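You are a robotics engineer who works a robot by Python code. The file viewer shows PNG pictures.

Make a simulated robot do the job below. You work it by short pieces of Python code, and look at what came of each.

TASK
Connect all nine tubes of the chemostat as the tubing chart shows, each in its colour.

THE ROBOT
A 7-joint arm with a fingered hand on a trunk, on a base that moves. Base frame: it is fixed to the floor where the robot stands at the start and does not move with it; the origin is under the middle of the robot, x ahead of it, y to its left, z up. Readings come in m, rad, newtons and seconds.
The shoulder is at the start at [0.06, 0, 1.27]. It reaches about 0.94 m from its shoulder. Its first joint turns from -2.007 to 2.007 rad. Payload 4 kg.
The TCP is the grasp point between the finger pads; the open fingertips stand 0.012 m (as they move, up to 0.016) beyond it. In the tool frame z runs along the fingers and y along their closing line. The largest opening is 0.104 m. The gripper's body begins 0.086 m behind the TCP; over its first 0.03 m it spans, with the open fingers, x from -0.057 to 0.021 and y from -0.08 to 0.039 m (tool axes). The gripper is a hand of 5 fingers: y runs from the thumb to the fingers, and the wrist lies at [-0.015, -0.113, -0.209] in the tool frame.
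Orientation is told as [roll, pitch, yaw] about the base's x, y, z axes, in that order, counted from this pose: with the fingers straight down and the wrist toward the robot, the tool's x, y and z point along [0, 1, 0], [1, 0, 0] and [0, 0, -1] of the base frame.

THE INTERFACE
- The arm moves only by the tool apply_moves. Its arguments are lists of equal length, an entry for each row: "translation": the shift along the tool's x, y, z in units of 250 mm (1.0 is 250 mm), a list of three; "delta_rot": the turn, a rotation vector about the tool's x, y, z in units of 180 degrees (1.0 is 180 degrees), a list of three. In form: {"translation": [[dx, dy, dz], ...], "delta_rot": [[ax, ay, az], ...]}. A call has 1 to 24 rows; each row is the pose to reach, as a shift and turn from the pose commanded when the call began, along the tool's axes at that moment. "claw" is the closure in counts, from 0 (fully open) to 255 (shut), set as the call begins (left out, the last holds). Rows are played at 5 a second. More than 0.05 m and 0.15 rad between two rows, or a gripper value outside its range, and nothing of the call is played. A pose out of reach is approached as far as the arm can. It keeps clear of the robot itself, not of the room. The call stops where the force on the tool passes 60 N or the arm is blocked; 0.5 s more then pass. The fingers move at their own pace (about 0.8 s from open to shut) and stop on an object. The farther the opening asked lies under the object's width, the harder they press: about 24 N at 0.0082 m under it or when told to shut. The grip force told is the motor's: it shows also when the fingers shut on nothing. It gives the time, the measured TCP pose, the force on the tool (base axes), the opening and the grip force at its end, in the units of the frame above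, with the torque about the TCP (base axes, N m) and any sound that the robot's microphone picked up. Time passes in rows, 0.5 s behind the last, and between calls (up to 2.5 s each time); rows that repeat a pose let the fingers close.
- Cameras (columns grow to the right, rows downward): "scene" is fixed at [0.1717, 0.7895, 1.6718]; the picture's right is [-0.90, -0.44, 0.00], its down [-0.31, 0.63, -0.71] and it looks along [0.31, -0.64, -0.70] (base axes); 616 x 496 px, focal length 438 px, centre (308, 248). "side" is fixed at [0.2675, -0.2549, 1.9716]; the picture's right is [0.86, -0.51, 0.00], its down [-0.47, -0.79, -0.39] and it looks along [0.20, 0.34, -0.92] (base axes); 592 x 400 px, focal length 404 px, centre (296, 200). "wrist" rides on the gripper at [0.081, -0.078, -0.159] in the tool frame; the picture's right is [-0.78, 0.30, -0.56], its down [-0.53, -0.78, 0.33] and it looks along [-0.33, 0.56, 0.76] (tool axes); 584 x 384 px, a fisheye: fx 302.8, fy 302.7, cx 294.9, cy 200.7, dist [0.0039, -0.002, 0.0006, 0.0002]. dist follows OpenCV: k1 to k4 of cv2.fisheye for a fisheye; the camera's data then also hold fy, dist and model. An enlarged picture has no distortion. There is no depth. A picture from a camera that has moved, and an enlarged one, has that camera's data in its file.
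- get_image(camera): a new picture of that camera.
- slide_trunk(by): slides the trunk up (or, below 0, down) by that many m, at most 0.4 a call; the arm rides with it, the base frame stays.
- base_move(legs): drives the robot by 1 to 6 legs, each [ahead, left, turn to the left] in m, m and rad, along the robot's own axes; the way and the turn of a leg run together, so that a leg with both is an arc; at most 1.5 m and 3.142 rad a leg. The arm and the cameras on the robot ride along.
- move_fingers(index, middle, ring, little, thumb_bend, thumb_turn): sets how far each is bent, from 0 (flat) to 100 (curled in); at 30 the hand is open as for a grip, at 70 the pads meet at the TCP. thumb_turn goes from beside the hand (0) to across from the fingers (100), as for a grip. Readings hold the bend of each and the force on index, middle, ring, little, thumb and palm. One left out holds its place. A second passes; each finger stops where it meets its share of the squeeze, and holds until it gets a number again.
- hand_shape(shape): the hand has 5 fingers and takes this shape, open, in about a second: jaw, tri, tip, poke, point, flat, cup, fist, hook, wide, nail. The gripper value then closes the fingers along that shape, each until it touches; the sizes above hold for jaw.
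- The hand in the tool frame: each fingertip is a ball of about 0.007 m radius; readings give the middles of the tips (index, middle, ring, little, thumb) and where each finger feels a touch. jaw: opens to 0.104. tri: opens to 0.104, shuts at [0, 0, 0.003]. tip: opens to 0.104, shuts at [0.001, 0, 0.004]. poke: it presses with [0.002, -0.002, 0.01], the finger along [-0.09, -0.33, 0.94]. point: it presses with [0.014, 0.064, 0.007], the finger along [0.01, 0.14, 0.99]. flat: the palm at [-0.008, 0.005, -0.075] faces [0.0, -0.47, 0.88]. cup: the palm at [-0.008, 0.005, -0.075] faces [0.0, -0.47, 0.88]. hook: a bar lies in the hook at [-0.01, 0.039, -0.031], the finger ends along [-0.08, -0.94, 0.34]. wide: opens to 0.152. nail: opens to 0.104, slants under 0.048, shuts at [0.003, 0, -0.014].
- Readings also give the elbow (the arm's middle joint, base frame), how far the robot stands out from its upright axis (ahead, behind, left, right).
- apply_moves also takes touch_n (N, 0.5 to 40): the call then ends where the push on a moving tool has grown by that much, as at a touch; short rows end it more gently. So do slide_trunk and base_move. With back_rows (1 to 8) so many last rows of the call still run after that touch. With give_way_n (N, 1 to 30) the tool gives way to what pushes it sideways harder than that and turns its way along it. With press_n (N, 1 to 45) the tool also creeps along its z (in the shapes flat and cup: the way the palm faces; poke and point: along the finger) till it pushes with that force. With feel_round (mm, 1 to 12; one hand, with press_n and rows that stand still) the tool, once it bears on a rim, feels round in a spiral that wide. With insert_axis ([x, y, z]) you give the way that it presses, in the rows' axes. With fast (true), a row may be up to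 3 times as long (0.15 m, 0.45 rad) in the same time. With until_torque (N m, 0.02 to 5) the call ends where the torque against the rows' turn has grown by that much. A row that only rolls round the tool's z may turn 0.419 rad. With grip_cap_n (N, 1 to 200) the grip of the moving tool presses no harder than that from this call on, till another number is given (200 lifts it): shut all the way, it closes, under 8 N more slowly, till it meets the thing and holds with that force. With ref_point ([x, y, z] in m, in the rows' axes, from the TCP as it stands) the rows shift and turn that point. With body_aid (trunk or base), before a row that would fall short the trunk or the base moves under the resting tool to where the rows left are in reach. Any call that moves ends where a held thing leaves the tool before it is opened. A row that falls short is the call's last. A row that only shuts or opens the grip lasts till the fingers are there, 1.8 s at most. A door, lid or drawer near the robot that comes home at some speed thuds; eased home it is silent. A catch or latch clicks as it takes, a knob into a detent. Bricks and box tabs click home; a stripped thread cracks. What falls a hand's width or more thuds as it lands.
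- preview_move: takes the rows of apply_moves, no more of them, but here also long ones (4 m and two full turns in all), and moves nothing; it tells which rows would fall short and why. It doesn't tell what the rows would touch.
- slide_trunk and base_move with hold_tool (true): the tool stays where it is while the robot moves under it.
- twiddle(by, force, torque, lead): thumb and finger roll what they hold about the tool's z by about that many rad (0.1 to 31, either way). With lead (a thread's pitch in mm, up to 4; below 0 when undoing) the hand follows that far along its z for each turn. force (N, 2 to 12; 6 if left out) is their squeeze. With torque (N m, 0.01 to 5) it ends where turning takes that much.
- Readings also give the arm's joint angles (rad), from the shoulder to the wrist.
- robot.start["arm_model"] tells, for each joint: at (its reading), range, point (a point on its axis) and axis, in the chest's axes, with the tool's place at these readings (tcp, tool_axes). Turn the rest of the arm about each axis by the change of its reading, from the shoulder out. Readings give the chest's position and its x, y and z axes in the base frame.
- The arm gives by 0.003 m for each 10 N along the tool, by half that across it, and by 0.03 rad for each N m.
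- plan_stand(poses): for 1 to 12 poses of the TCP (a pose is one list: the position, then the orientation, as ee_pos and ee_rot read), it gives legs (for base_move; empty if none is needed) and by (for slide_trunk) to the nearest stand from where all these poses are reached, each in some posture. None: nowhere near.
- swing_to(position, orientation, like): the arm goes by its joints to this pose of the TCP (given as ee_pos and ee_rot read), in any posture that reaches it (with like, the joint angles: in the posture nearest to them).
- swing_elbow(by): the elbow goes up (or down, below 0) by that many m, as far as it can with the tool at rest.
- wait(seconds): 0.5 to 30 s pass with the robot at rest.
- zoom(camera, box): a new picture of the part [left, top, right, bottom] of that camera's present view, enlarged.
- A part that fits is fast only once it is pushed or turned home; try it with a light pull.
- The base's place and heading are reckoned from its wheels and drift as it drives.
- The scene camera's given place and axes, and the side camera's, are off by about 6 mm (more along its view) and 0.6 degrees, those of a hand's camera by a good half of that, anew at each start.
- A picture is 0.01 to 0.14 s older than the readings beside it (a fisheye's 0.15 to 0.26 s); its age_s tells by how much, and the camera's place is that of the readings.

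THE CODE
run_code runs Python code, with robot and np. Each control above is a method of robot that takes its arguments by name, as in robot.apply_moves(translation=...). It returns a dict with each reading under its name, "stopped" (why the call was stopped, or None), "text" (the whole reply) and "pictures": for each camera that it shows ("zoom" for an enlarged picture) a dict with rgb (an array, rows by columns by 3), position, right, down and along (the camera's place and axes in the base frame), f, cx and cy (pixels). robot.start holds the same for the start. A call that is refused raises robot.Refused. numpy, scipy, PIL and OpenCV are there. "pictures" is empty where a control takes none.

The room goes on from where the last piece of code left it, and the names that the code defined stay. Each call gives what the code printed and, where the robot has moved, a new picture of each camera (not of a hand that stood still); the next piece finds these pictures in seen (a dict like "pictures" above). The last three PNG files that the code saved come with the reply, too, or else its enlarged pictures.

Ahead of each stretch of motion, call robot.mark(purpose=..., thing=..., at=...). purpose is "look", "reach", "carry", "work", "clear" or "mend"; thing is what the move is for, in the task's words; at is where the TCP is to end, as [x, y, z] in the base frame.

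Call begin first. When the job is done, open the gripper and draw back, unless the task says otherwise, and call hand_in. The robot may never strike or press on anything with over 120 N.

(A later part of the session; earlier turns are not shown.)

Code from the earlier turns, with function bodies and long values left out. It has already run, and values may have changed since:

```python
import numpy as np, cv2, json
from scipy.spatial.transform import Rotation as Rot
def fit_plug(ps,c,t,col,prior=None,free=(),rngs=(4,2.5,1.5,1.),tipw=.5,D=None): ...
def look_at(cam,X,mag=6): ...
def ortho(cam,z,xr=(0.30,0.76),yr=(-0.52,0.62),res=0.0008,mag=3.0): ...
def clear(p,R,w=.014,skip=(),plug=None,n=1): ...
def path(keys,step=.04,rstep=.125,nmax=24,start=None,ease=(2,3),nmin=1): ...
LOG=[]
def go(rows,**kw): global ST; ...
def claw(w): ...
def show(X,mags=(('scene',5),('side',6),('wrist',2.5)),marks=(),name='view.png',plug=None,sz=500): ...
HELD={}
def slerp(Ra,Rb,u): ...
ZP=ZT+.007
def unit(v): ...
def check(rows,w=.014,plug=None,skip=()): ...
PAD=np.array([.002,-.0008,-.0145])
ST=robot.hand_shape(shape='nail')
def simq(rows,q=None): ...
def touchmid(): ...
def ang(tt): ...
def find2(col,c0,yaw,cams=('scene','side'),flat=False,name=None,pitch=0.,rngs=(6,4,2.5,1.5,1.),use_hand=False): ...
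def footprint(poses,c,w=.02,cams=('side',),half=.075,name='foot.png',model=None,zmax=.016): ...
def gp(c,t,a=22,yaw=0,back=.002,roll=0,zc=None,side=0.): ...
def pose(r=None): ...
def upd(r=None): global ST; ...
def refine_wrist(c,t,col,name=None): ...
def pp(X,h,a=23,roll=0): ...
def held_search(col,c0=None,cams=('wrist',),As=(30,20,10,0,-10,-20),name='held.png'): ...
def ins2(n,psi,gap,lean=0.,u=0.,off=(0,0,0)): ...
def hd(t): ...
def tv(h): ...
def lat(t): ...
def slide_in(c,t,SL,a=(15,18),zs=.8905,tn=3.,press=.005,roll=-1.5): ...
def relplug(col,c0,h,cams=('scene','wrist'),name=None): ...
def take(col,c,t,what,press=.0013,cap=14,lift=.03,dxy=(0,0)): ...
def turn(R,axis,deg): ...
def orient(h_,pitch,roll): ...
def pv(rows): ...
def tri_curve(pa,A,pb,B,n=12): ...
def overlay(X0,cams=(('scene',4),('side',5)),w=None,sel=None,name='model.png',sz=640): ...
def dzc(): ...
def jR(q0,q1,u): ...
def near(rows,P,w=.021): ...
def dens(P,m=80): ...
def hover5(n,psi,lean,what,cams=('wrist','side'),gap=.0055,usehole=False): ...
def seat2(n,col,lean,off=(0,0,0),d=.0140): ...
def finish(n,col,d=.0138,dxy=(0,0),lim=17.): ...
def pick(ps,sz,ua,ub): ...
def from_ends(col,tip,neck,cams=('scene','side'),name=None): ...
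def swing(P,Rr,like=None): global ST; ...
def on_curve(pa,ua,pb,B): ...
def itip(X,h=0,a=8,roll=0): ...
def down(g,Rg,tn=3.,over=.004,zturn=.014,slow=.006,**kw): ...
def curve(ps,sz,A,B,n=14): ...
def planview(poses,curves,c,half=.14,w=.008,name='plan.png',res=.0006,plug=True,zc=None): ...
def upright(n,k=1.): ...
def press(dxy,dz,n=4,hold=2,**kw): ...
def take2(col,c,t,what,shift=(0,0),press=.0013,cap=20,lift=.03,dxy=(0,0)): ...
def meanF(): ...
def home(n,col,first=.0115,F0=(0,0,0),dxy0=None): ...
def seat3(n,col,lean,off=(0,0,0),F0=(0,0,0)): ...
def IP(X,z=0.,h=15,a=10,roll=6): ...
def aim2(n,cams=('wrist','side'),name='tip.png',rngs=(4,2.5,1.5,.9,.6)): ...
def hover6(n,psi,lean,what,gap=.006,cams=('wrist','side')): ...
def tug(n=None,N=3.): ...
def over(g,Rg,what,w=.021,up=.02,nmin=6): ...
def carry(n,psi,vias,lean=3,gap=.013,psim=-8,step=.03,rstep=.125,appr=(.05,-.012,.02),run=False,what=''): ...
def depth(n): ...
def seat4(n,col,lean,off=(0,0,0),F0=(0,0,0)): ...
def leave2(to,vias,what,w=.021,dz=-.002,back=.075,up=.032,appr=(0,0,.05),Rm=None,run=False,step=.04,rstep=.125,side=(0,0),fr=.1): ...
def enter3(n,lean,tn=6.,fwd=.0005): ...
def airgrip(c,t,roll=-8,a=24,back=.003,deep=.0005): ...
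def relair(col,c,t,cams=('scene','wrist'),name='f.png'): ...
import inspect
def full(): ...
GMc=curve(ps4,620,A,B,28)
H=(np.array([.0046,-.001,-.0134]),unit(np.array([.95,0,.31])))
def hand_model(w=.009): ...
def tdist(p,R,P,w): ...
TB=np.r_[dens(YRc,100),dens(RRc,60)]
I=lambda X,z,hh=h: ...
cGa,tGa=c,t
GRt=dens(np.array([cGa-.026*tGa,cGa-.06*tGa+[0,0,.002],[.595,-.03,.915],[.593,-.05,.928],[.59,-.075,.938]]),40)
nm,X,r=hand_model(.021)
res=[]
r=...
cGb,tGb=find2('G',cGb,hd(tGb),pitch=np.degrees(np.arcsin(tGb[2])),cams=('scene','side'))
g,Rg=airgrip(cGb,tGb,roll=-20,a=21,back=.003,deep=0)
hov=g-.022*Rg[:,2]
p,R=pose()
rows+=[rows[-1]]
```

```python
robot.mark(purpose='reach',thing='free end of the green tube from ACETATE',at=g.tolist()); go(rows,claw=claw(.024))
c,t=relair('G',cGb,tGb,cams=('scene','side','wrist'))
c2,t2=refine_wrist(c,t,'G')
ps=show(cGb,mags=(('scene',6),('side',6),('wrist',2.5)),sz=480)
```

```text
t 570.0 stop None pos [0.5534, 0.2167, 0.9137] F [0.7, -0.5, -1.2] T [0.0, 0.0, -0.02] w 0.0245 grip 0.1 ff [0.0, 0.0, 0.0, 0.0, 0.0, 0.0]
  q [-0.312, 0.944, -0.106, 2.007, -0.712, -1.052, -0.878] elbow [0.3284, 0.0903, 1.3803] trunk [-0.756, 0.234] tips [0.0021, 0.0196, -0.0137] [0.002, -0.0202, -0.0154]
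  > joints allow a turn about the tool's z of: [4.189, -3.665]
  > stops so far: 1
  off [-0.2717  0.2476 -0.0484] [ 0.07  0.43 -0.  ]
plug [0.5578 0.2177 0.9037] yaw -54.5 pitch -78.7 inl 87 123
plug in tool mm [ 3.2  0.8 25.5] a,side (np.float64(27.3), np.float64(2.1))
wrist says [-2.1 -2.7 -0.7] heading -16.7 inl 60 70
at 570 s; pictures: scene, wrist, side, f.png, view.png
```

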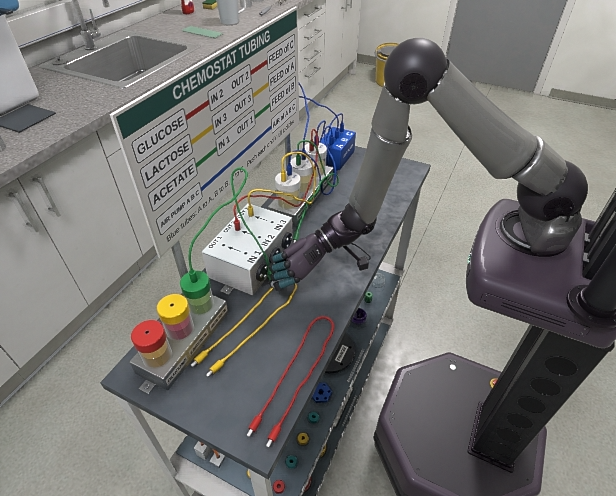

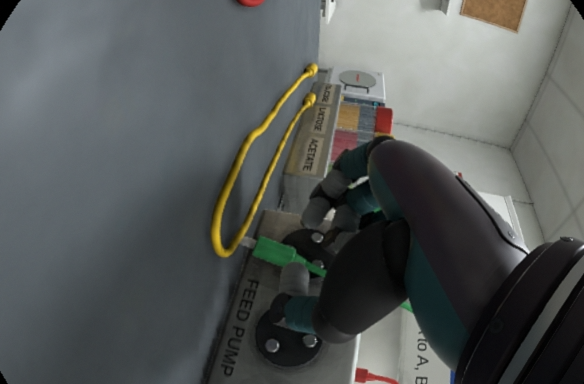

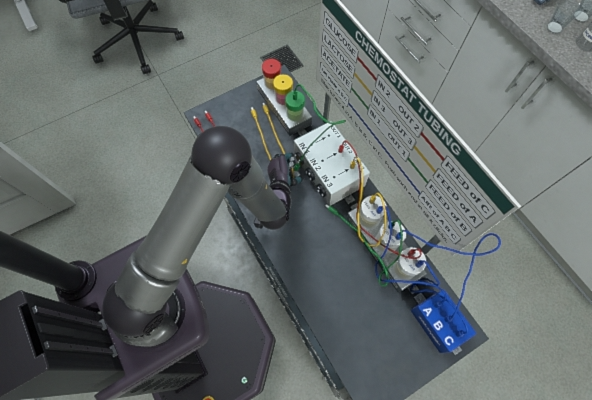

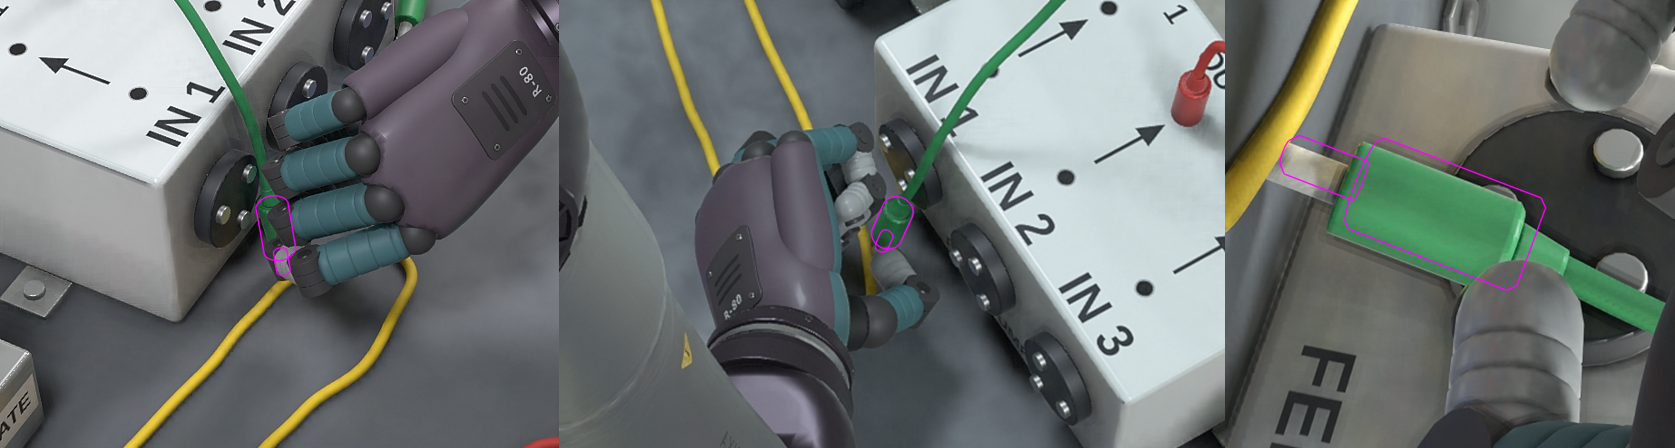

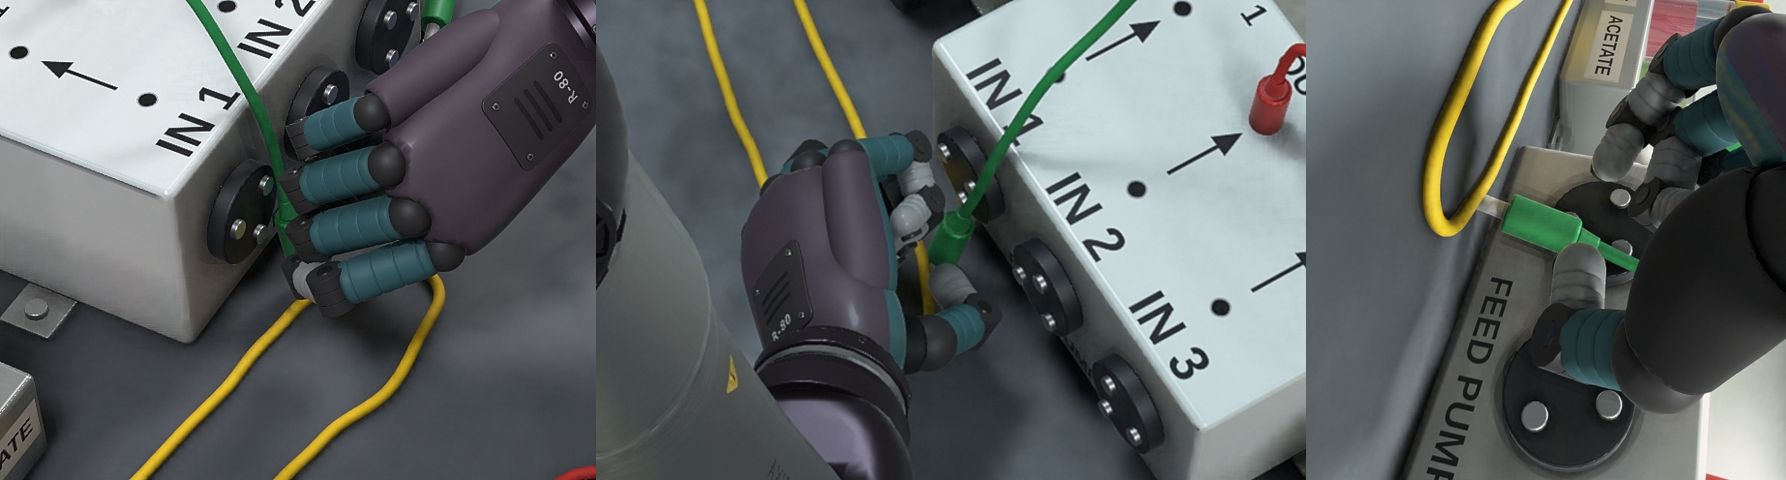

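```python
cm=np.array([.5566,.2158,.9038]); g,Rg=airgrip(cm,tGb,roll=-20,a=21,back=.003,deep=.0003); p,R=pose()
rows=[(p+(g-p)*u,slerp(R,Rg,u)) for u in(.15,.35,.55,.75,.9,1,1)]
robot.mark(purpose='reach',thing='free end of the green tube from ACETATE',at=g.tolist()); go(rows,touch_n=3)
p,R=pose(); HELD.update(c=R.T@(cm-p),t=R.T@tGb,col='G')
q=[look_at('wrist',cm,5)]; c,t,i=fit_plug(q,cm,tGb,'G',rngs=(5,3,2,1.2)); print('wrist only: tool',((R.T@(c-p))*1000).round(1),ang(R.T@t),i['inl'],i['n'],PAD)
ps=show(cm,mags=(('scene',6),('side',6),('wrist',4)),sz=480,plug=(c,t))
```

```text
t 571.6 stop None pos [0.5702, 0.2199, 0.8999] F [0.2, -0.3, 0.2] T [0.0, 0.01, -0.01] w 0.0245 grip 0.1 ff [0.0, 0.1, 0.0, 0.0, 0.1, 0.0]
  q [-0.311, 1.0, -0.106, 1.934, -0.709, -1.042, -0.876] elbow [0.3427, 0.0903, 1.3627] trunk [-0.756, 0.234] tips [0.0021, 0.0196, -0.0137] [0.002, -0.0202, -0.0154]
  > joints allow a turn about the tool's z of: [3.84, -3.665]
  > stops so far: 1
  off [-0.8804  1.2435  0.1247] [-0.22 -0.31 -0.02]
wrist only: tool [  3.6   0.8 -11.9] (np.float64(49.4), np.float64(12.6)) 29 39 [ 0.002  -0.0008 -0.0145]
Traceback (most recent call last):
  File "code279", line 6, in <module>
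    ps=show(cm,mags=(('scene',6),('side',6),('wrist',4)),sz=480,plug=(c,t))
  File "code16", line 13, in show
    if plug: draw_plug(p,*plug,im=im)
             ~~~~~~~~~^^^^^^^^^^^^^^^
TypeError: draw_plug() missing 1 required positional argument: 'col'
at 572 s; pictures: scene, wrist, side, 1971_zoom.png, 1972_zoom.png
```

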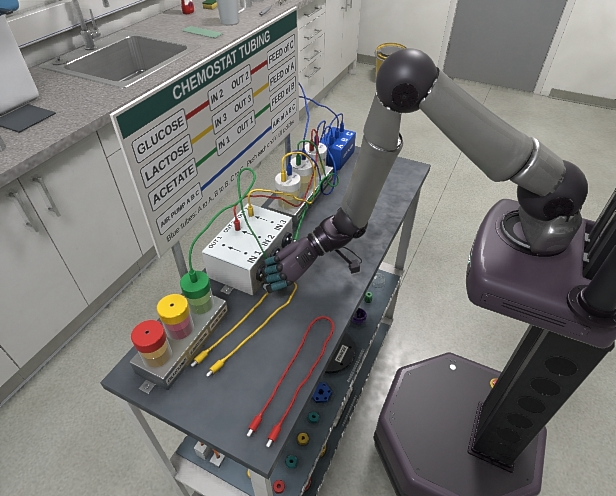

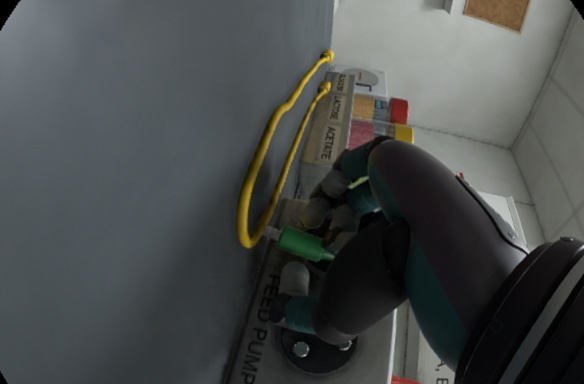

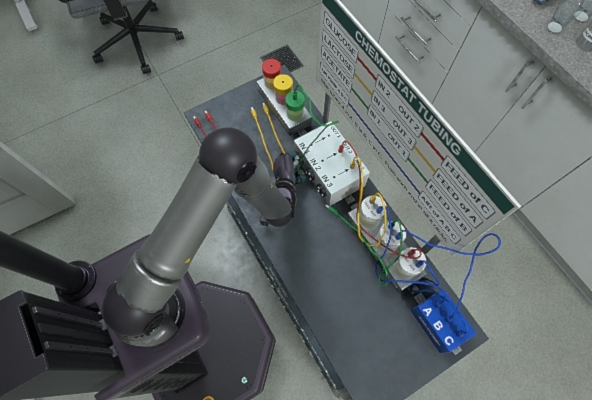

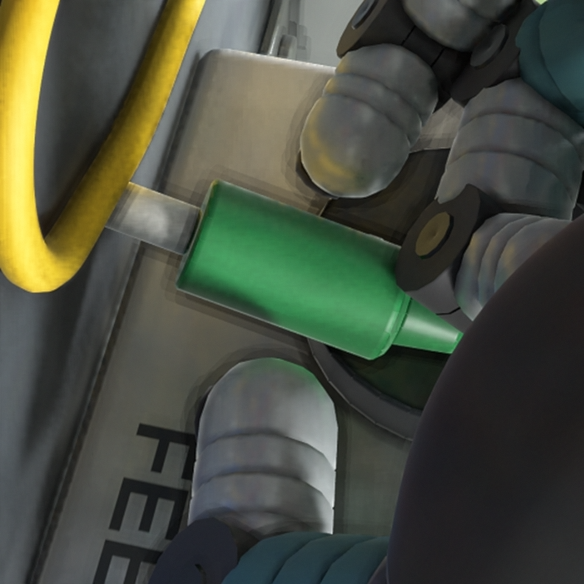

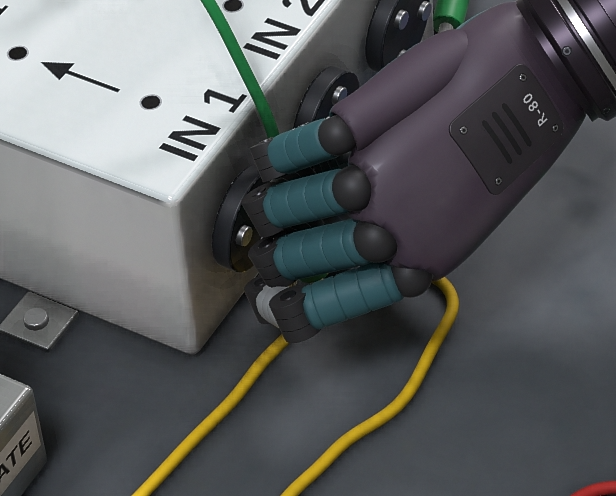

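```python
p,R=pose(); q=p+.0012*R[:,2]-.0008*R[:,1]
go([(q,R)]*5,claw=255,grip_cap_n=20)
p,R=pose(); m=touchmid(); t2=R.T@tGb; t2[1]*=.2; t2=unit(t2); HELD.update(c=m+.002*t2,t=t2,col='G')
held_search('G',name='held.png',As=(36,30,22,14))
```

```text
t 574.0 stop None pos [0.572, 0.2196, 0.8997] F [-0.4, -0.1, 1.1] T [-0.02, 0.03, 0.01] w 0.0073 grip 9.1 ff [10.4, 0.0, 0.0, 0.1, 10.4, 0.0]
  q [-0.309, 1.005, -0.106, 1.927, -0.71, -1.042, -0.874] elbow [0.3399, 0.0916, 1.3635] trunk [-0.756, 0.234] tips [0.0054, 0.01, -0.0146] [0.0033, -0.0124, -0.0164]
  > mean force: [-0.2, 0.22, 0.67]
  > touch: [[0.0039, 0.0067, -0.0134], -, -, -, [0.0028, -0.0068, -0.0158]]
  > joints allow a turn about the tool's z of: [3.84, -3.491]
  > stops so far: 1
  off [ 0.5836  0.5085 -0.0422] [ 0.   -0.04 -0.02]
held [  4.5  -0.6 -16.4] a,side (np.float64(6.7), np.float64(-15.1)) pinch at -1.1 miss [-0.2  0.2  1.9] inl 44 58 shift [[0.0, -0.0]] | world tip [0.5445 0.2114 0.8838] tilt [-25.3 -13. ]
at 574 s; pictures: scene, wrist, side, held.png
```

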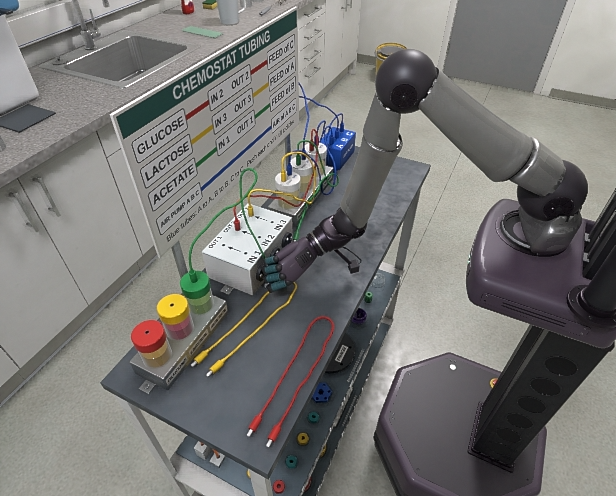

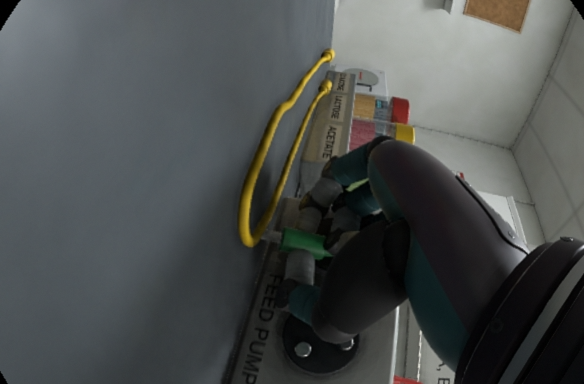

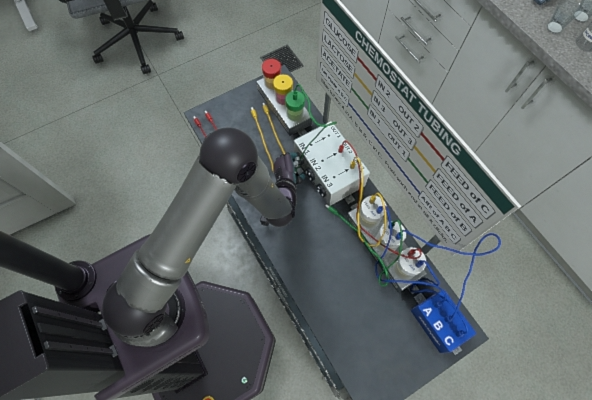

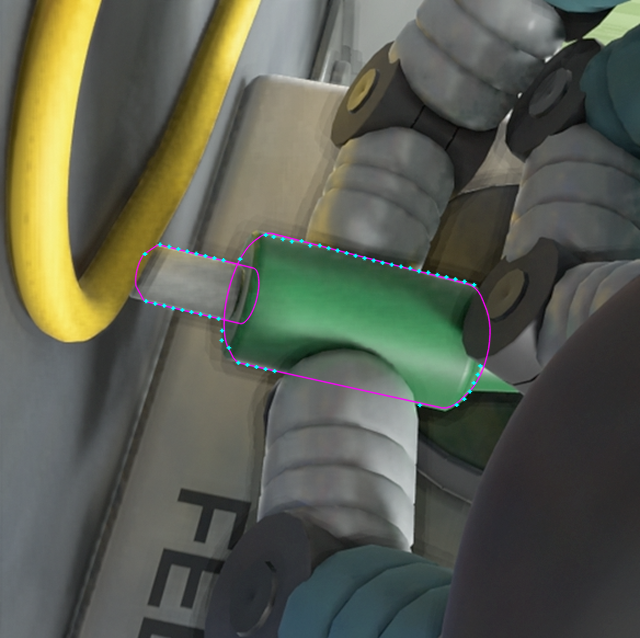

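```python
upd(); p,R=pose(); print(p,ST['width'],ST['grasp_force'],ST['time'],HELD)
HELD.update(c=np.array([.0045,-.0007,-.0148]),t=unit(np.array([np.cos(np.radians(16)),-.08,np.sin(np.radians(16))])))
cRLb,tRLb=find2('R',(0.414,0.524),0,flat=True); cRLa,tRLa=find2('R',(0.374,0.524),0,flat=True)
cYLa,tYLa=find2('Y',(0.546,0.46),10,flat=True); cYLb,tYLb=find2('Y',(0.587,0.457),10,flat=True)
im=ortho('scene',(.34,.70),(.15,.60)) if False else None
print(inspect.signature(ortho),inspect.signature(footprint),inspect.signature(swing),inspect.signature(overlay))
ps=show(np.array([.49,.40,.89]),mags=(('scene',2.6),('side',3.6)),sz=600)
```

```text
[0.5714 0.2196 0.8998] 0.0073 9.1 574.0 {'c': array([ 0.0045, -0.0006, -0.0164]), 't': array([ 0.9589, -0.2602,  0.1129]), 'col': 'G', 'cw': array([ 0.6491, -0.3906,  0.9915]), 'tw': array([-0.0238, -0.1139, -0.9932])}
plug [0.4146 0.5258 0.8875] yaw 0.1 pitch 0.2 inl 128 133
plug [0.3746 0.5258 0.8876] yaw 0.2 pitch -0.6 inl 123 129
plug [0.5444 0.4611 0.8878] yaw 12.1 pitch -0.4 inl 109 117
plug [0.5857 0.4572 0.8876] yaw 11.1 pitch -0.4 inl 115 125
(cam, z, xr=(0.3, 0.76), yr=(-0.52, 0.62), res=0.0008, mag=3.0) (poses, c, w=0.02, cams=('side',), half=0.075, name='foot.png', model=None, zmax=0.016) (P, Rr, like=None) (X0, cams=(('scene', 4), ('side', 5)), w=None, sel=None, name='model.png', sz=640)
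at 574 s; pictures: view.png
```

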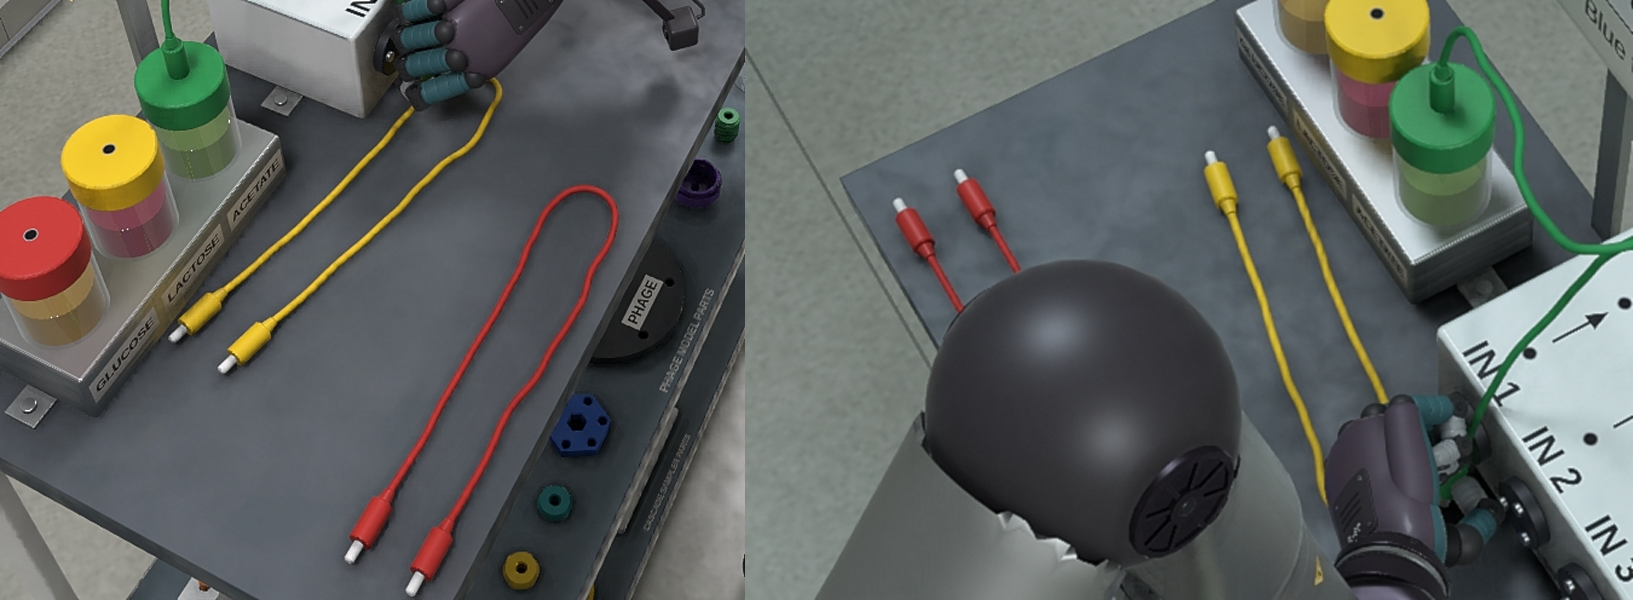

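```python
p,R=pose(); pl=(HELD['c'],HELD['t'])
def laypose(X,h,a=None,up=0.):
    a=float(ang(HELD['t'])[0]) if a is None else a
    _,Rl=pp((0,0,0),h,a,-1); return np.array([X[0],X[1],ZP+up])-Rl@HELD['c'],Rl
for h in(5,-10):
    E=laypose((.482,.515),h,a=18,up=.014)
    yawR=lambda d: Rot.from_rotvec([0,0,np.radians(d)]).as_matrix()@R
    keys=[(p+[-.012,.002,.03],R),(np.array([.51,.28,.955]),slerp(yawR(-30),E[1],.05)),(np.array([.475,.39,.955]),slerp(yawR(-65),E[1],.35)),(np.array([.478,.49,.915]),slerp(yawR(-85),E[1],.9)),E]
    rows=path(keys,step=.028,rstep=.115,ease=(2,3),nmax=23); rows+=[rows[-1]]
    check(rows,w=.008,plug=pl); print(simq(rows)[0][::2].round(2)); print([int(clear(*r,.008,plug=pl)[0]*1000) for r in rows])
```

```text
rows 24 steps [0.022 0.112] least 0 (0.0034, 'rollers', 'ttip') end (0.0127, 'table', 'itip') forearm (0.09, 'table') qend [-0.84  1.09  0.22  1.35  1.63 -0.57 -0.77] ik 0.0
   ['every row is in reach']
[[-0.32  0.98 -0.1   1.95 -0.7  -1.03 -0.87]
 [-0.42  0.87 -0.06  2.07 -0.39 -0.97 -0.95]
 [-0.6   0.82 -0.02  2.1   0.09 -0.92 -1.05]
 [-0.76  0.81  0.01  2.04  0.54 -0.87 -1.15]
 [-0.87  0.81  0.02  1.93  0.96 -0.83 -1.27]
 [-0.92  0.84  0.06  1.78  1.31 -0.85 -1.39]
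 [-0.92  0.88  0.13  1.64  1.56 -0.89 -1.44]
 [-0.89  0.91  0.18  1.52  1.7  -0.9  -1.4 ]
 [-0.86  0.95  0.22  1.46  1.75 -0.84 -1.28]
 [-0.84  0.98  0.24  1.42  1.75 -0.74 -1.1 ]
 [-0.83  1.04  0.23  1.38  1.69 -0.62 -0.89]
 [-0.84  1.09  0.22  1.35  1.63 -0.57 -0.77]]
[3, 12, 25, 34, 44, 51, 54, 57, 59, 60, 61, 62, 62, 61, 60, 58, 55, 51, 45, 36, 26, 17, 12, 12]
rows 23 steps [0.022 0.112] least 0 (0.0034, 'rollers', 'ttip') end (0.0127, 'table', 'itip') forearm (0.09, 'table') qend [-0.81  1.06  0.16  1.4   1.47 -0.33 -0.82] ik 0.0001
   ['every row is in reach']
[[-0.32  0.98 -0.1   1.95 -0.7  -1.03 -0.87]
 [-0.42  0.87 -0.06  2.07 -0.39 -0.97 -0.94]
 [-0.6   0.82 -0.02  2.1   0.08 -0.91 -1.05]
 [-0.77  0.8  -0.    2.04  0.54 -0.84 -1.15]
 [-0.89  0.8   0.01  1.92  0.97 -0.78 -1.28]
 [-0.93  0.82  0.04  1.77  1.35 -0.78 -1.43]
 [-0.91  0.86  0.11  1.64  1.59 -0.79 -1.49]
 [-0.87  0.89  0.17  1.54  1.71 -0.74 -1.45]
 [-0.82  0.92  0.21  1.5   1.72 -0.62 -1.32]
 [-0.8   0.98  0.2   1.46  1.66 -0.47 -1.12]
 [-0.81  1.04  0.17  1.41  1.52 -0.35 -0.88]
 [-0.81  1.06  0.16  1.4   1.47 -0.33 -0.82]]
[3, 12, 25, 34, 45, 51, 55, 57, 59, 61, 62, 62, 62, 60, 58, 55, 52, 46, 37, 26, 17, 12, 12]
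at 574 s; pictures: scene, wrist, side
```

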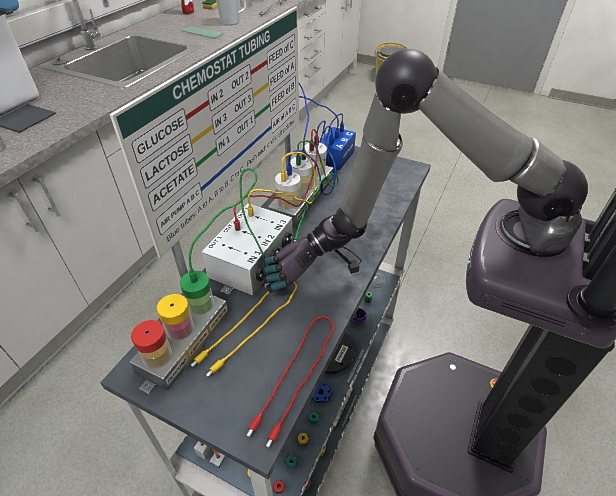

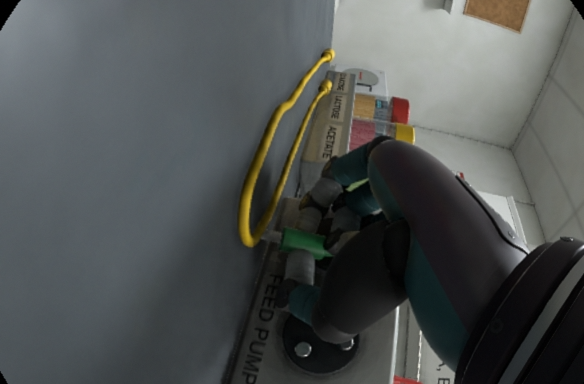

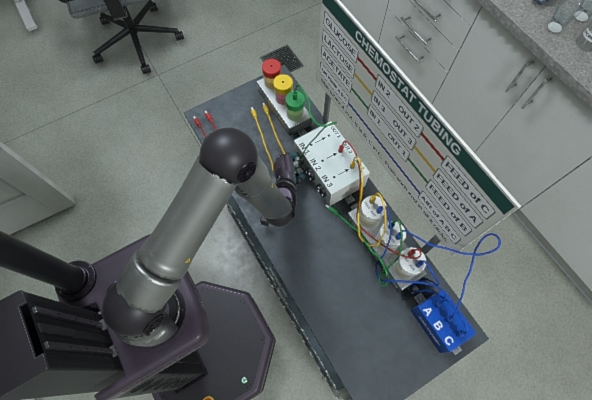

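```python
E=laypose((.482,.512),7,a=18,up=.014)
keys=[(p+[-.013,.002,.03],R),(np.array([.51,.28,.955]),slerp(yawR(-30),E[1],.05)),(np.array([.475,.39,.955]),slerp(yawR(-65),E[1],.35)),(np.array([.478,.485,.915]),slerp(yawR(-87),E[1],.9)),E]
rows=path(keys,step=.028,rstep=.12,ease=(2,3),nmax=23); rows+=[rows[-1]]
if check(rows,w=.008,plug=pl):
    robot.mark(purpose='carry',thing='free end of the green tube from ACETATE: lay it aside, out of the way to OUT 1',at=E[0].tolist()); go(rows)
    if ST['width']>.004: held_search('G',name='held.png',As=(30,22,14,6,-2))
    ps=show(np.array([.53,.37,.95]),mags=(('scene',2.4),('side',3.0)),sz=600)
```

```text
rows 23 steps [0.023 0.12 ] least 0 (0.0037, 'rollers', 'ttip') end (0.0127, 'table', 'itip') forearm (0.09, 'table') qend [-0.85  1.08  0.22  1.35  1.64 -0.59 -0.75] ik 0.0001
   ['every row is in reach']
t 578.9 stop None pos [0.4818, 0.5107, 0.8862] F [0.6, 0.2, 0.6] T [0.02, -0.02, 0.02] w 0.0073 grip 8.7 ff [8.3, 0.0, 0.0, 0.0, 8.3, 0.0]
  q [-0.853, 1.073, 0.201, 1.374, 1.639, -0.576, -0.737] elbow [0.2626, 0.2334, 1.3425] trunk [-0.756, 0.234] tips [0.0039, 0.0088, -0.0134] [0.003, -0.0123, -0.015]
  > touch: [[0.003, 0.0051, -0.014], -, -, -, [0.0032, -0.0082, -0.0142]]
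  > joints allow a turn about the tool's z of: [1.745, -3.142]
  > stops so far: 1
  off [-1.1726 -1.8926 -0.4516] [-0.11  0.03  0.31]
held [  4.1  -1.1 -14. ] a,side (np.float64(23.3), np.float64(0.9)) pinch at -0.9 miss [-0.   0.3  0. ] inl 50 64 shift [[0.0, -0.0]] | world tip [0.4839 0.5346 0.8982] tilt [ 7.6 56.5]
at 580 s; pictures: scene, wrist, side, held.png, view.png
```

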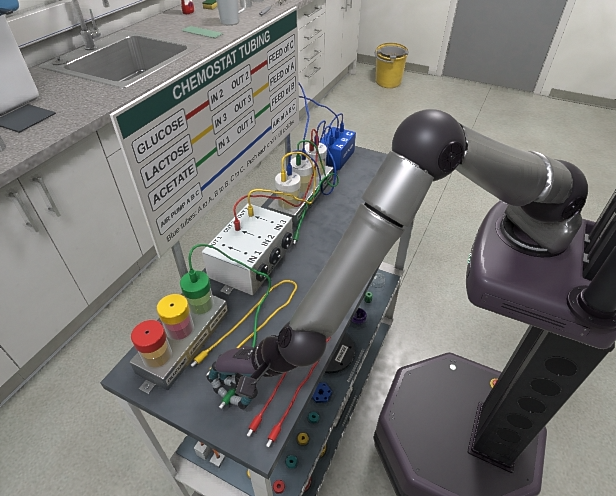

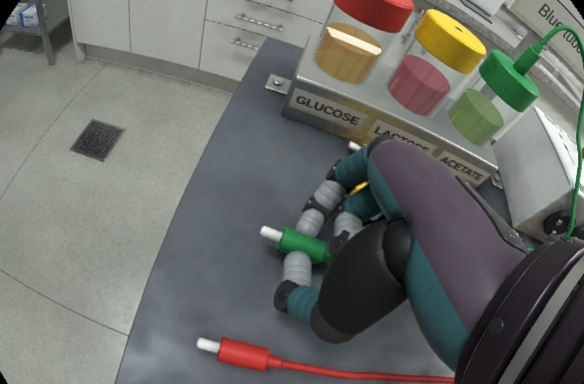

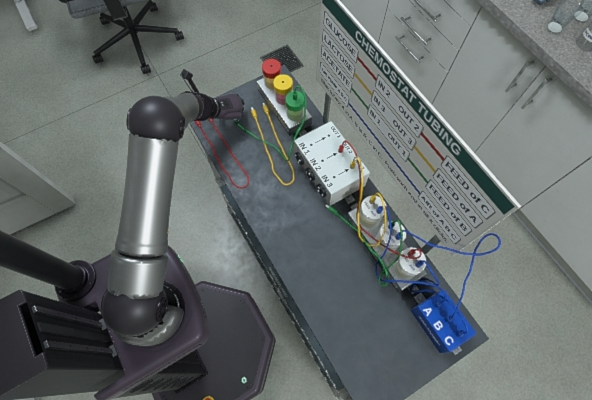

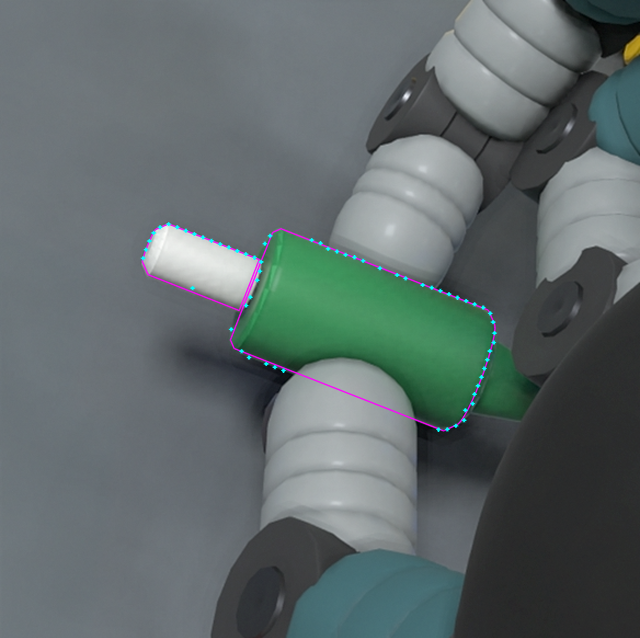

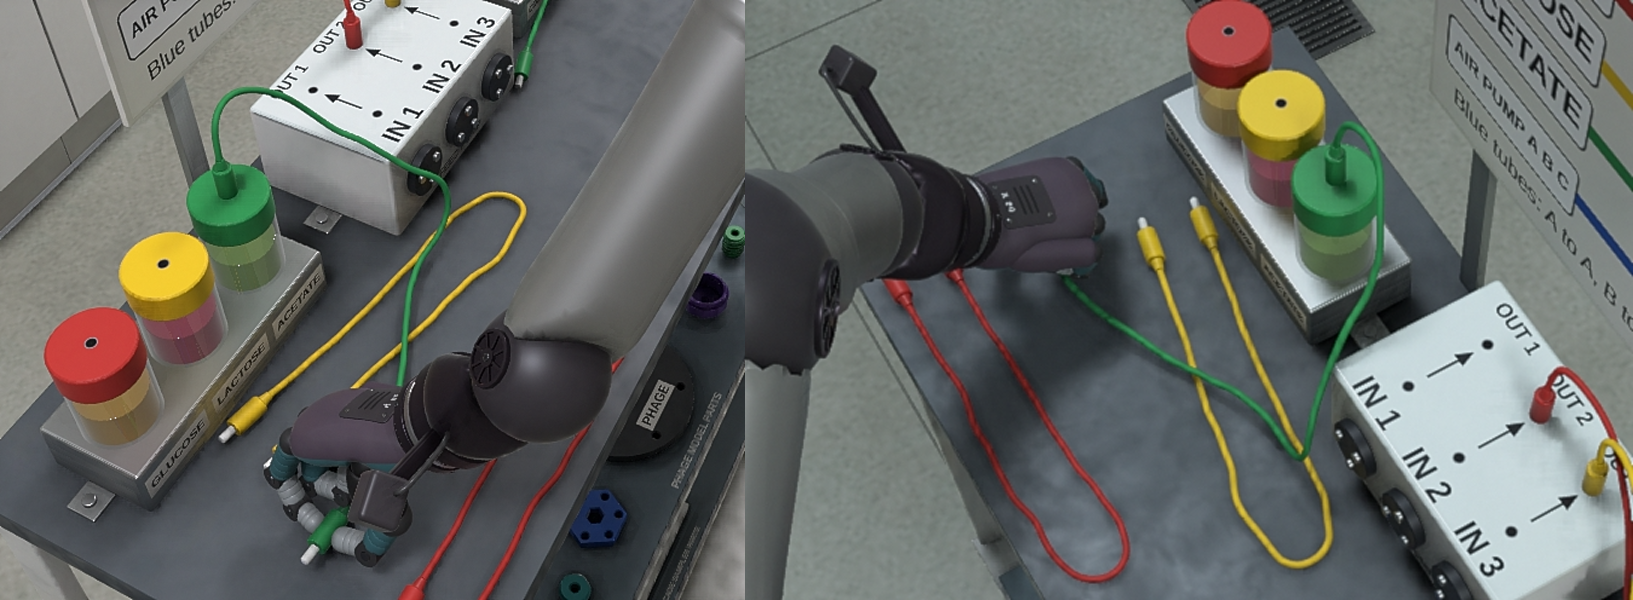

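```python
A=[(402,385),(406,320),(418,262),(440,228),(447,195),(432,178),(395,160),(350,133),(300,108),(262,90),(228,97),(215,130),(220,165)]
B=[(1095,313),(1140,338),(1195,370),(1250,397),(1285,440),(1302,456),(1315,420),(1333,360),(1365,300),(1380,240),(1379,170),(1365,135),(1348,126),(1337,150)]
GMc=curve(ps,600,A,B,22); print(GMc.round(3))
H0=dict(HELD); HELD.update(c=H[0],t=H[1])
for psi in(-10,-15,-20,-30,-40):
    print(psi,[tdist(*ins2('OUT1',psi,gp_,3),dens(GMc,120),.021) for gp_ in(.014,-.012)],clear(*ins2('OUT1',psi,-.013,3,1),.021,skip=('pump',)))
HELD.update(H0)
```

```text
[[0.48  0.409 0.928]
 [0.492 0.399 0.909]
 [0.503 0.381 0.903]
 [0.514 0.363 0.897]
 [0.527 0.337 0.897]
 [0.531 0.322 0.907]
 [0.537 0.303 0.914]
 [0.542 0.279 0.903]
 [0.543 0.259 0.909]
 [0.544 0.245 0.924]
 [0.555 0.25  0.946]
 [0.571 0.261 0.965]
 [0.585 0.269 0.98 ]
 [0.599 0.275 0.994]
 [0.616 0.284 1.01 ]
 [0.626 0.292 1.024]
 [0.635 0.303 1.04 ]
 [0.64  0.313 1.055]
 [0.648 0.334 1.066]
 [0.645 0.351 1.072]
 [0.647 0.363 1.058]
 [0.644 0.369 1.033]]
-10 [(9, 'iPIP'), (3, 'iMCP')] (0.0101, 'plugOUT2', 'tIP')
-15 [(7, 'iMCP'), (-1, 'palm')] (0.0132, 'plugOUT2', 'tIP')
-20 [(4, 'iMCP'), (-5, 'palm')] (0.0165, 'plugOUT2', 'tIP')
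-30 [(0, 'palm'), (-11, 'palm')] (0.0235, 'plugOUT2', 'tIP')
-40 [(-7, 'palm'), (-9, 'palm')] (0.0216, 'post1', 'iPIP')
at 580 s; pictures: none, as the robot has not moved
```

```python
p,R=pose(); g,Rg=laypose((.484,.537),7,a=22,up=0.)
k=5; rows=[(np.r_[(p+(g-p)*u)[:2],p[2]+(g[2]+.005-p[2])*u**1.3],slerp(R,Rg,u)) for u in(.12,.32,.56,.8,.95,1)]
rows+=[(g+[0,0,dz],Rg) for dz in(.003,.0015,0.0005)]
print(g,[round(clear(*r,.008,plug=(HELD['c'],HELD['t']))[0]*1000,1) for r in rows])
robot.mark(purpose='carry',thing='free end of the green tube from ACETATE: set it down out of the way',at=g.tolist()); go(rows+[rows[-1]])
ps=show(np.array([.53,.37,.95]),mags=(('scene',2.4),('side',3.0)),sz=600)
```

```text
[0.4856 0.5383 0.8733] [11.6, 10.5, 8.7, 6.5, 5.0, 4.5, 2.5, 1.0, 0.0]
t 581.9 stop None pos [0.4867, 0.5386, 0.8748] F [-0.2, -0.3, 1.2] T [-0.02, 0.01, -0.01] w 0.0074 grip 8.9 ff [8.3, 0.1, 0.0, 0.2, 9.2, 0.0]
  q [-0.89, 1.136, 0.171, 1.293, 1.595, -0.536, -0.635] elbow [0.2596, 0.248, 1.3254] trunk [-0.756, 0.234] tips [0.0039, 0.0088, -0.0134] [0.003, -0.0123, -0.015]
  > touch: [[0.0029, 0.0048, -0.0143], -, -, -, [0.0034, -0.0084, -0.0137]]
  > joints allow a turn about the tool's z of: [1.571, -2.967]
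  > stops so far: 1
  off [1.1171 0.5409 1.0837] [ 0.29  0.   -0.07]
at 582 s; pictures: scene, wrist, side, view.png
```

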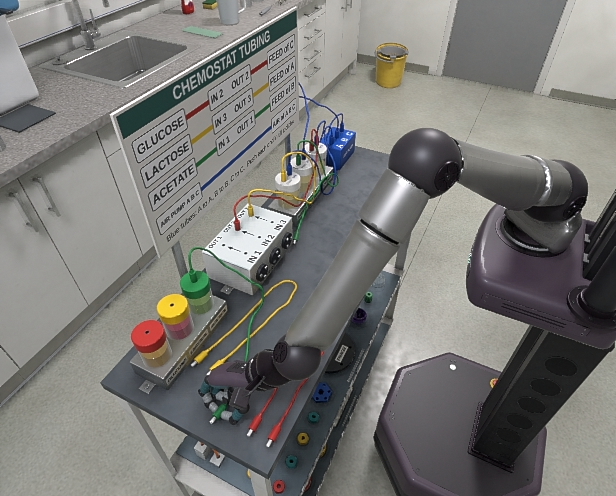

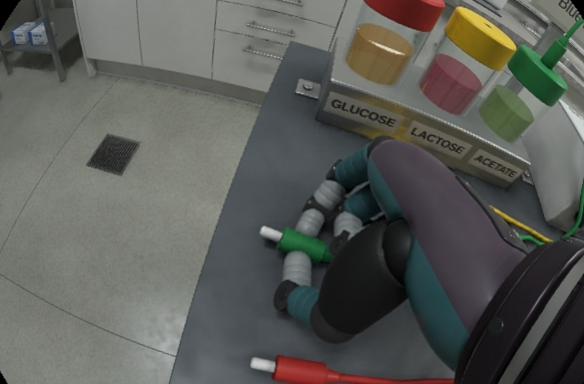

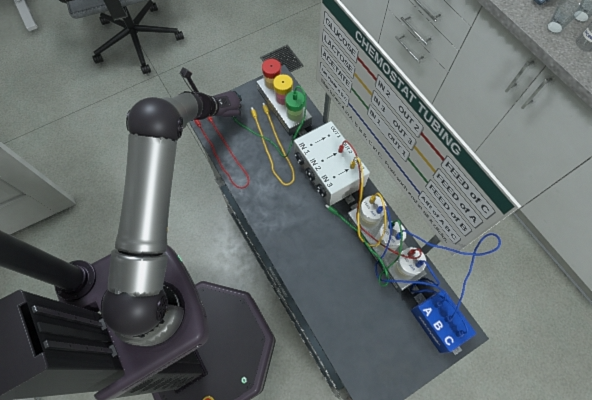

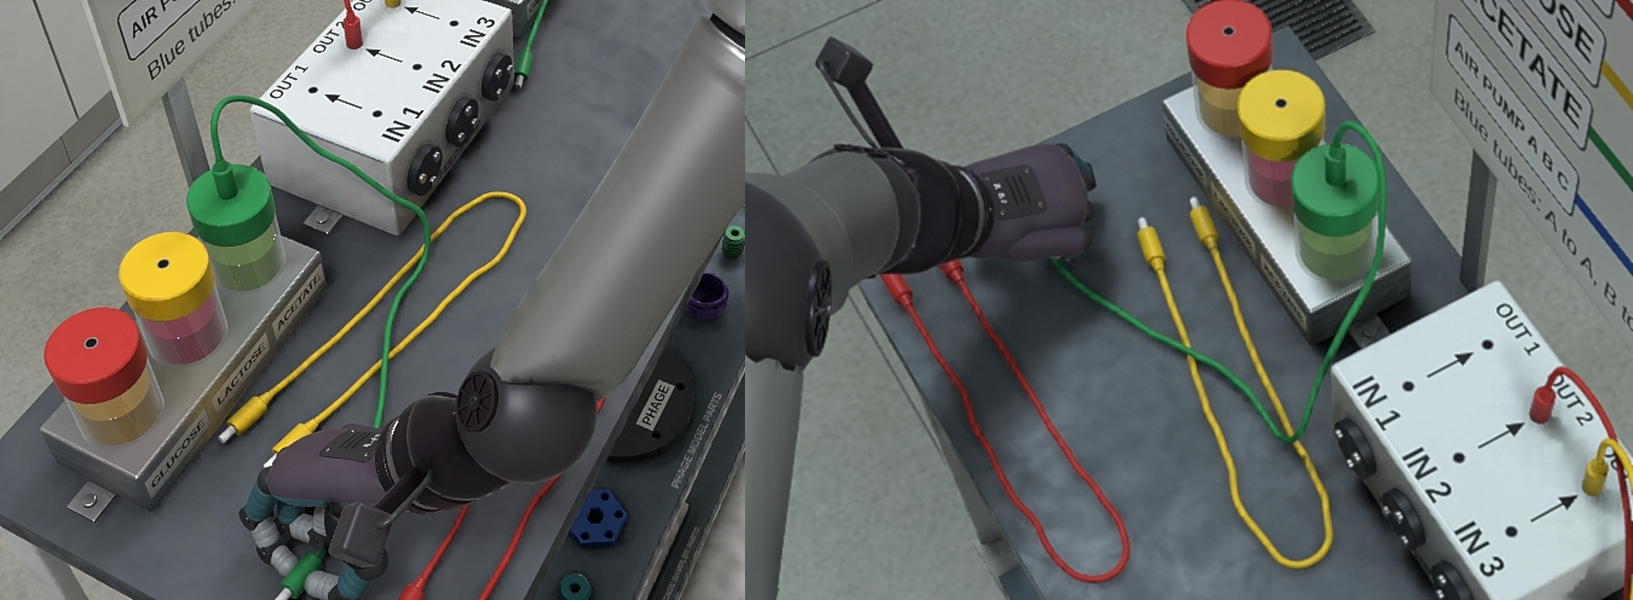

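```python
cGa,tGa=find2('G',cGa,hd(tGa),pitch=-9,cams=('scene','side'),name='f.png')
gA,RA=gp(cGa,tGa,a=19,yaw=-22,back=.004,roll=-2,side=-.0115); print(gA,hd(RA[:,0]),clear(gA,RA,.044,n=3))
hovA=gA+[-.002,0,.024]
p,R=pose()
A=[(380,425),(385,350),(398,292),(420,255),(428,228),(415,205),(375,183),(330,158),(290,122),(255,100),(228,100),(215,130),(220,165)]
B=[(1060,270),(1100,298),(1160,335),(1215,362),(1255,402),(1290,440),(1308,410),(1330,350),(1365,290),(1383,240),(1381,170),(1367,135),(1348,126),(1337,150)]
GMc=curve(ps,600,A,B,22); GMd=dens(GMc,100)
for rl,xm,zm in((0,.46,.97),(-15,.46,.98),(-25,.46,.99),(-15,.43,1.0),(-25,.44,1.0)):
    M=pp((xm,.27,zm),5,16,rl)
    keys=[(p+[0,-.002,.035],R),(np.array([.465,.44,.955]),slerp(R,M[1],.6)),M,(np.array([.51,.10,.965]),slerp(M[1],RA,.7)),(hovA+[-.012,0,.025],RA),(hovA,RA)]
    rw=path(keys,step=.04,rstep=.125,ease=(3,3),nmax=40); qs,e=simq(rw)
    print(rl,xm,zm,len(rw),'min|q6|',np.abs(qs[:,5]).min().round(2),'maxdq',np.abs(np.diff(qs,axis=0)).max().round(2),qs[-1].round(2),min(x[1] for x in near(rw[5:],GMd,.044)),min(clear(*r,.044)[0] for r in rw[3:]))
```

```text
plug [0.5789 0.0521 0.8892] yaw -16.1 pitch -8.2 inl 71 92
[0.5684 0.0499 0.8748] 5.204396138275488 [(0.0006, 'table', 'ttip'), (0.0065, 'rackC', 'rMCP'), (0.0158, 'pump', 'palm')]
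0 0.46 0.97 18 min|q6| 0.28 maxdq 0.16 [ 0.22  0.81  0.29  1.96  0.19 -0.31 -0.14] 54 -0.0044
-15 0.46 0.98 18 min|q6| 0.3 maxdq 0.15 [ 0.06  0.79  0.1   1.96 -0.1  -0.31  0.25] 57 -0.0045
-25 0.46 0.99 18 min|q6| 0.31 maxdq 0.17 [-0.02  0.79 -0.    1.96 -0.24 -0.32  0.44] 57 -0.0047
-15 0.43 1.0 18 min|q6| 0.3 maxdq 0.17 [ 0.06  0.79  0.09  1.96 -0.11 -0.31  0.26] 60 -0.0054
-25 0.44 1.0 18 min|q6| 0.31 maxdq 0.18 [-0.02  0.79 -0.    1.96 -0.25 -0.32  0.44] 62 -0.0052
at 583 s; pictures: f.png
```

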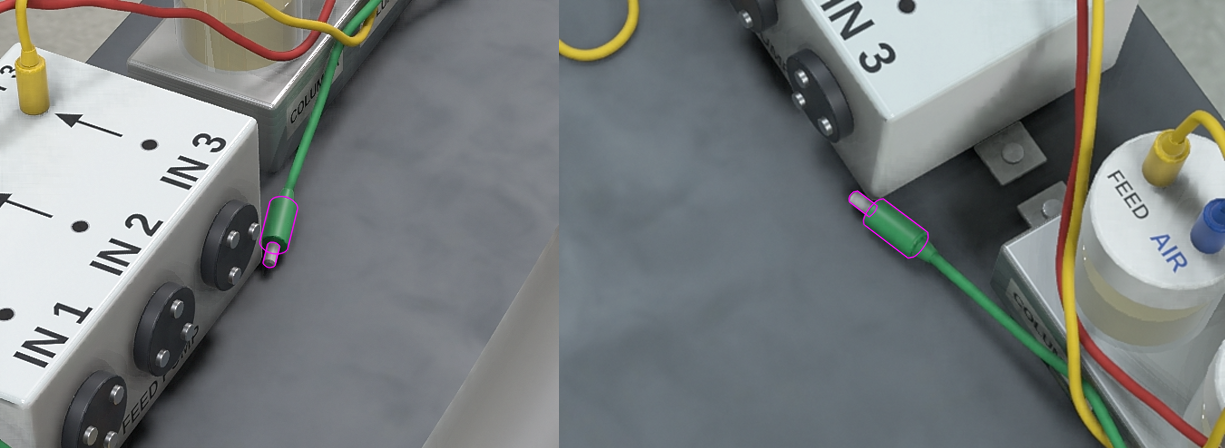

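```python
p,R=pose(); W=.043
gA,RA=gp(cGa,tGa,a=19,yaw=-22,back=.004,roll=-2,side=-.011); hovA=gA+[-.001,0,.025]
M=pp((.455,.27,.985),5,16,-20); p1=p+[.002,0,.0005]
keys=[(p1+[.002,-.002,.04],R),(np.array([.465,.44,.96]),slerp(R,M[1],.6)),M,(np.array([.475,.075,.965]),slerp(M[1],RA,.75)),(hovA+[-.03,-.005,.016],RA),(hovA,RA)]
rows=[(p1,R),(p1,R)]+path(keys,step=.038,rstep=.125,ease=(4,3),nmax=21,start=(p1,R)); rows+=[rows[-1]]
ok=check(rows[3:],w=W); print([int(clear(*r,W)[0]*1000) for r in rows]); print([x[1] for x in near(rows,GMd,W)]); print([tdist(*r,TB,W)[0] for r in rows]); print(simq(rows)[0][::3].round(2))
if ok and min(clear(*r,W)[0] for r in rows[5:])>.006:
    robot.mark(purpose='reach',thing='free end of the green tube from FEED B',at=gA.tolist()); go(rows,claw=claw(W))
    c,t=relair('G',cGa,tGa,cams=('scene','side','wrist'))
    ps=show(cGa,mags=(('scene',6),('side',6),('wrist',2.5)),sz=480)
```

```text
rows 20 steps [0.037 0.066] least 18 (0.0109, 'rackC', 'rPIP') end (0.0109, 'rackC', 'rPIP') forearm (0.132, 'colA') qend [-0.    0.79  0.02  1.96 -0.22 -0.31  0.41] ik 0.0
   ['every row is in reach']
[1, 1, 8, 22, 40, 56, 68, 76, 80, 82, 82, 72, 71, 68, 64, 57, 46, 26, 14, 17, 16, 10, 10]
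[11, 11, 15, 20, 14, 18, 31, 40, 65, 91, 89, 81, 85, 101, 124, 150, 178, 201, 210, 212, 209, 207, 207]
[383, 383, 382, 377, 366, 351, 331, 310, 289, 268, 247, 223, 197, 175, 156, 141, 116, 83, 52, 32, 24, 18, 18]
[[-0.88  1.14  0.18  1.28  1.61 -0.54 -0.65]
 [-0.87  1.09  0.19  1.32  1.62 -0.55 -0.68]
 [-0.92  0.87  0.09  1.64  1.4  -0.6  -0.44]
 [-0.89  0.71  0.02  1.99  1.02 -0.69 -0.1 ]
 [-0.71  0.61 -0.02  2.24  0.65 -0.73  0.11]
 [-0.37  0.52 -0.05  2.34  0.21 -0.58  0.26]
 [-0.03  0.65  0.    2.14 -0.19 -0.38  0.39]
 [-0.    0.79  0.02  1.96 -0.22 -0.31  0.4 ]]
t 587.6 stop None pos [0.5664, 0.0487, 0.901] F [0.0, -1.2, -0.5] T [-0.01, 0.02, -0.01] w 0.0425 grip 0.0 ff [0.1, 0.0, 0.0, 0.0, 0.0, 0.0]
  q [0.014, 0.784, 0.038, 1.97, -0.194, -0.316, 0.363] elbow [0.3092, -0.0023, 1.4247] trunk [-0.756, 0.234] tips [0.0005, 0.0291, -0.0139] [0.0018, -0.0298, -0.0154]
  > joints allow a turn about the tool's z of: [3.491, -0.524]
  > stops so far: 1
  off [-1.8669 -0.9386  0.6554] [-0.11 -0.03  0.16]
plug [0.5783 0.0525 0.8898] yaw -16.1 pitch -7.3 inl 122 153
plug in tool mm [ 0.5 12.2 26.4] a,side (np.float64(17.8), np.float64(-21.6))
at 588 s; pictures: scene, wrist, side, f.png, view.png
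```

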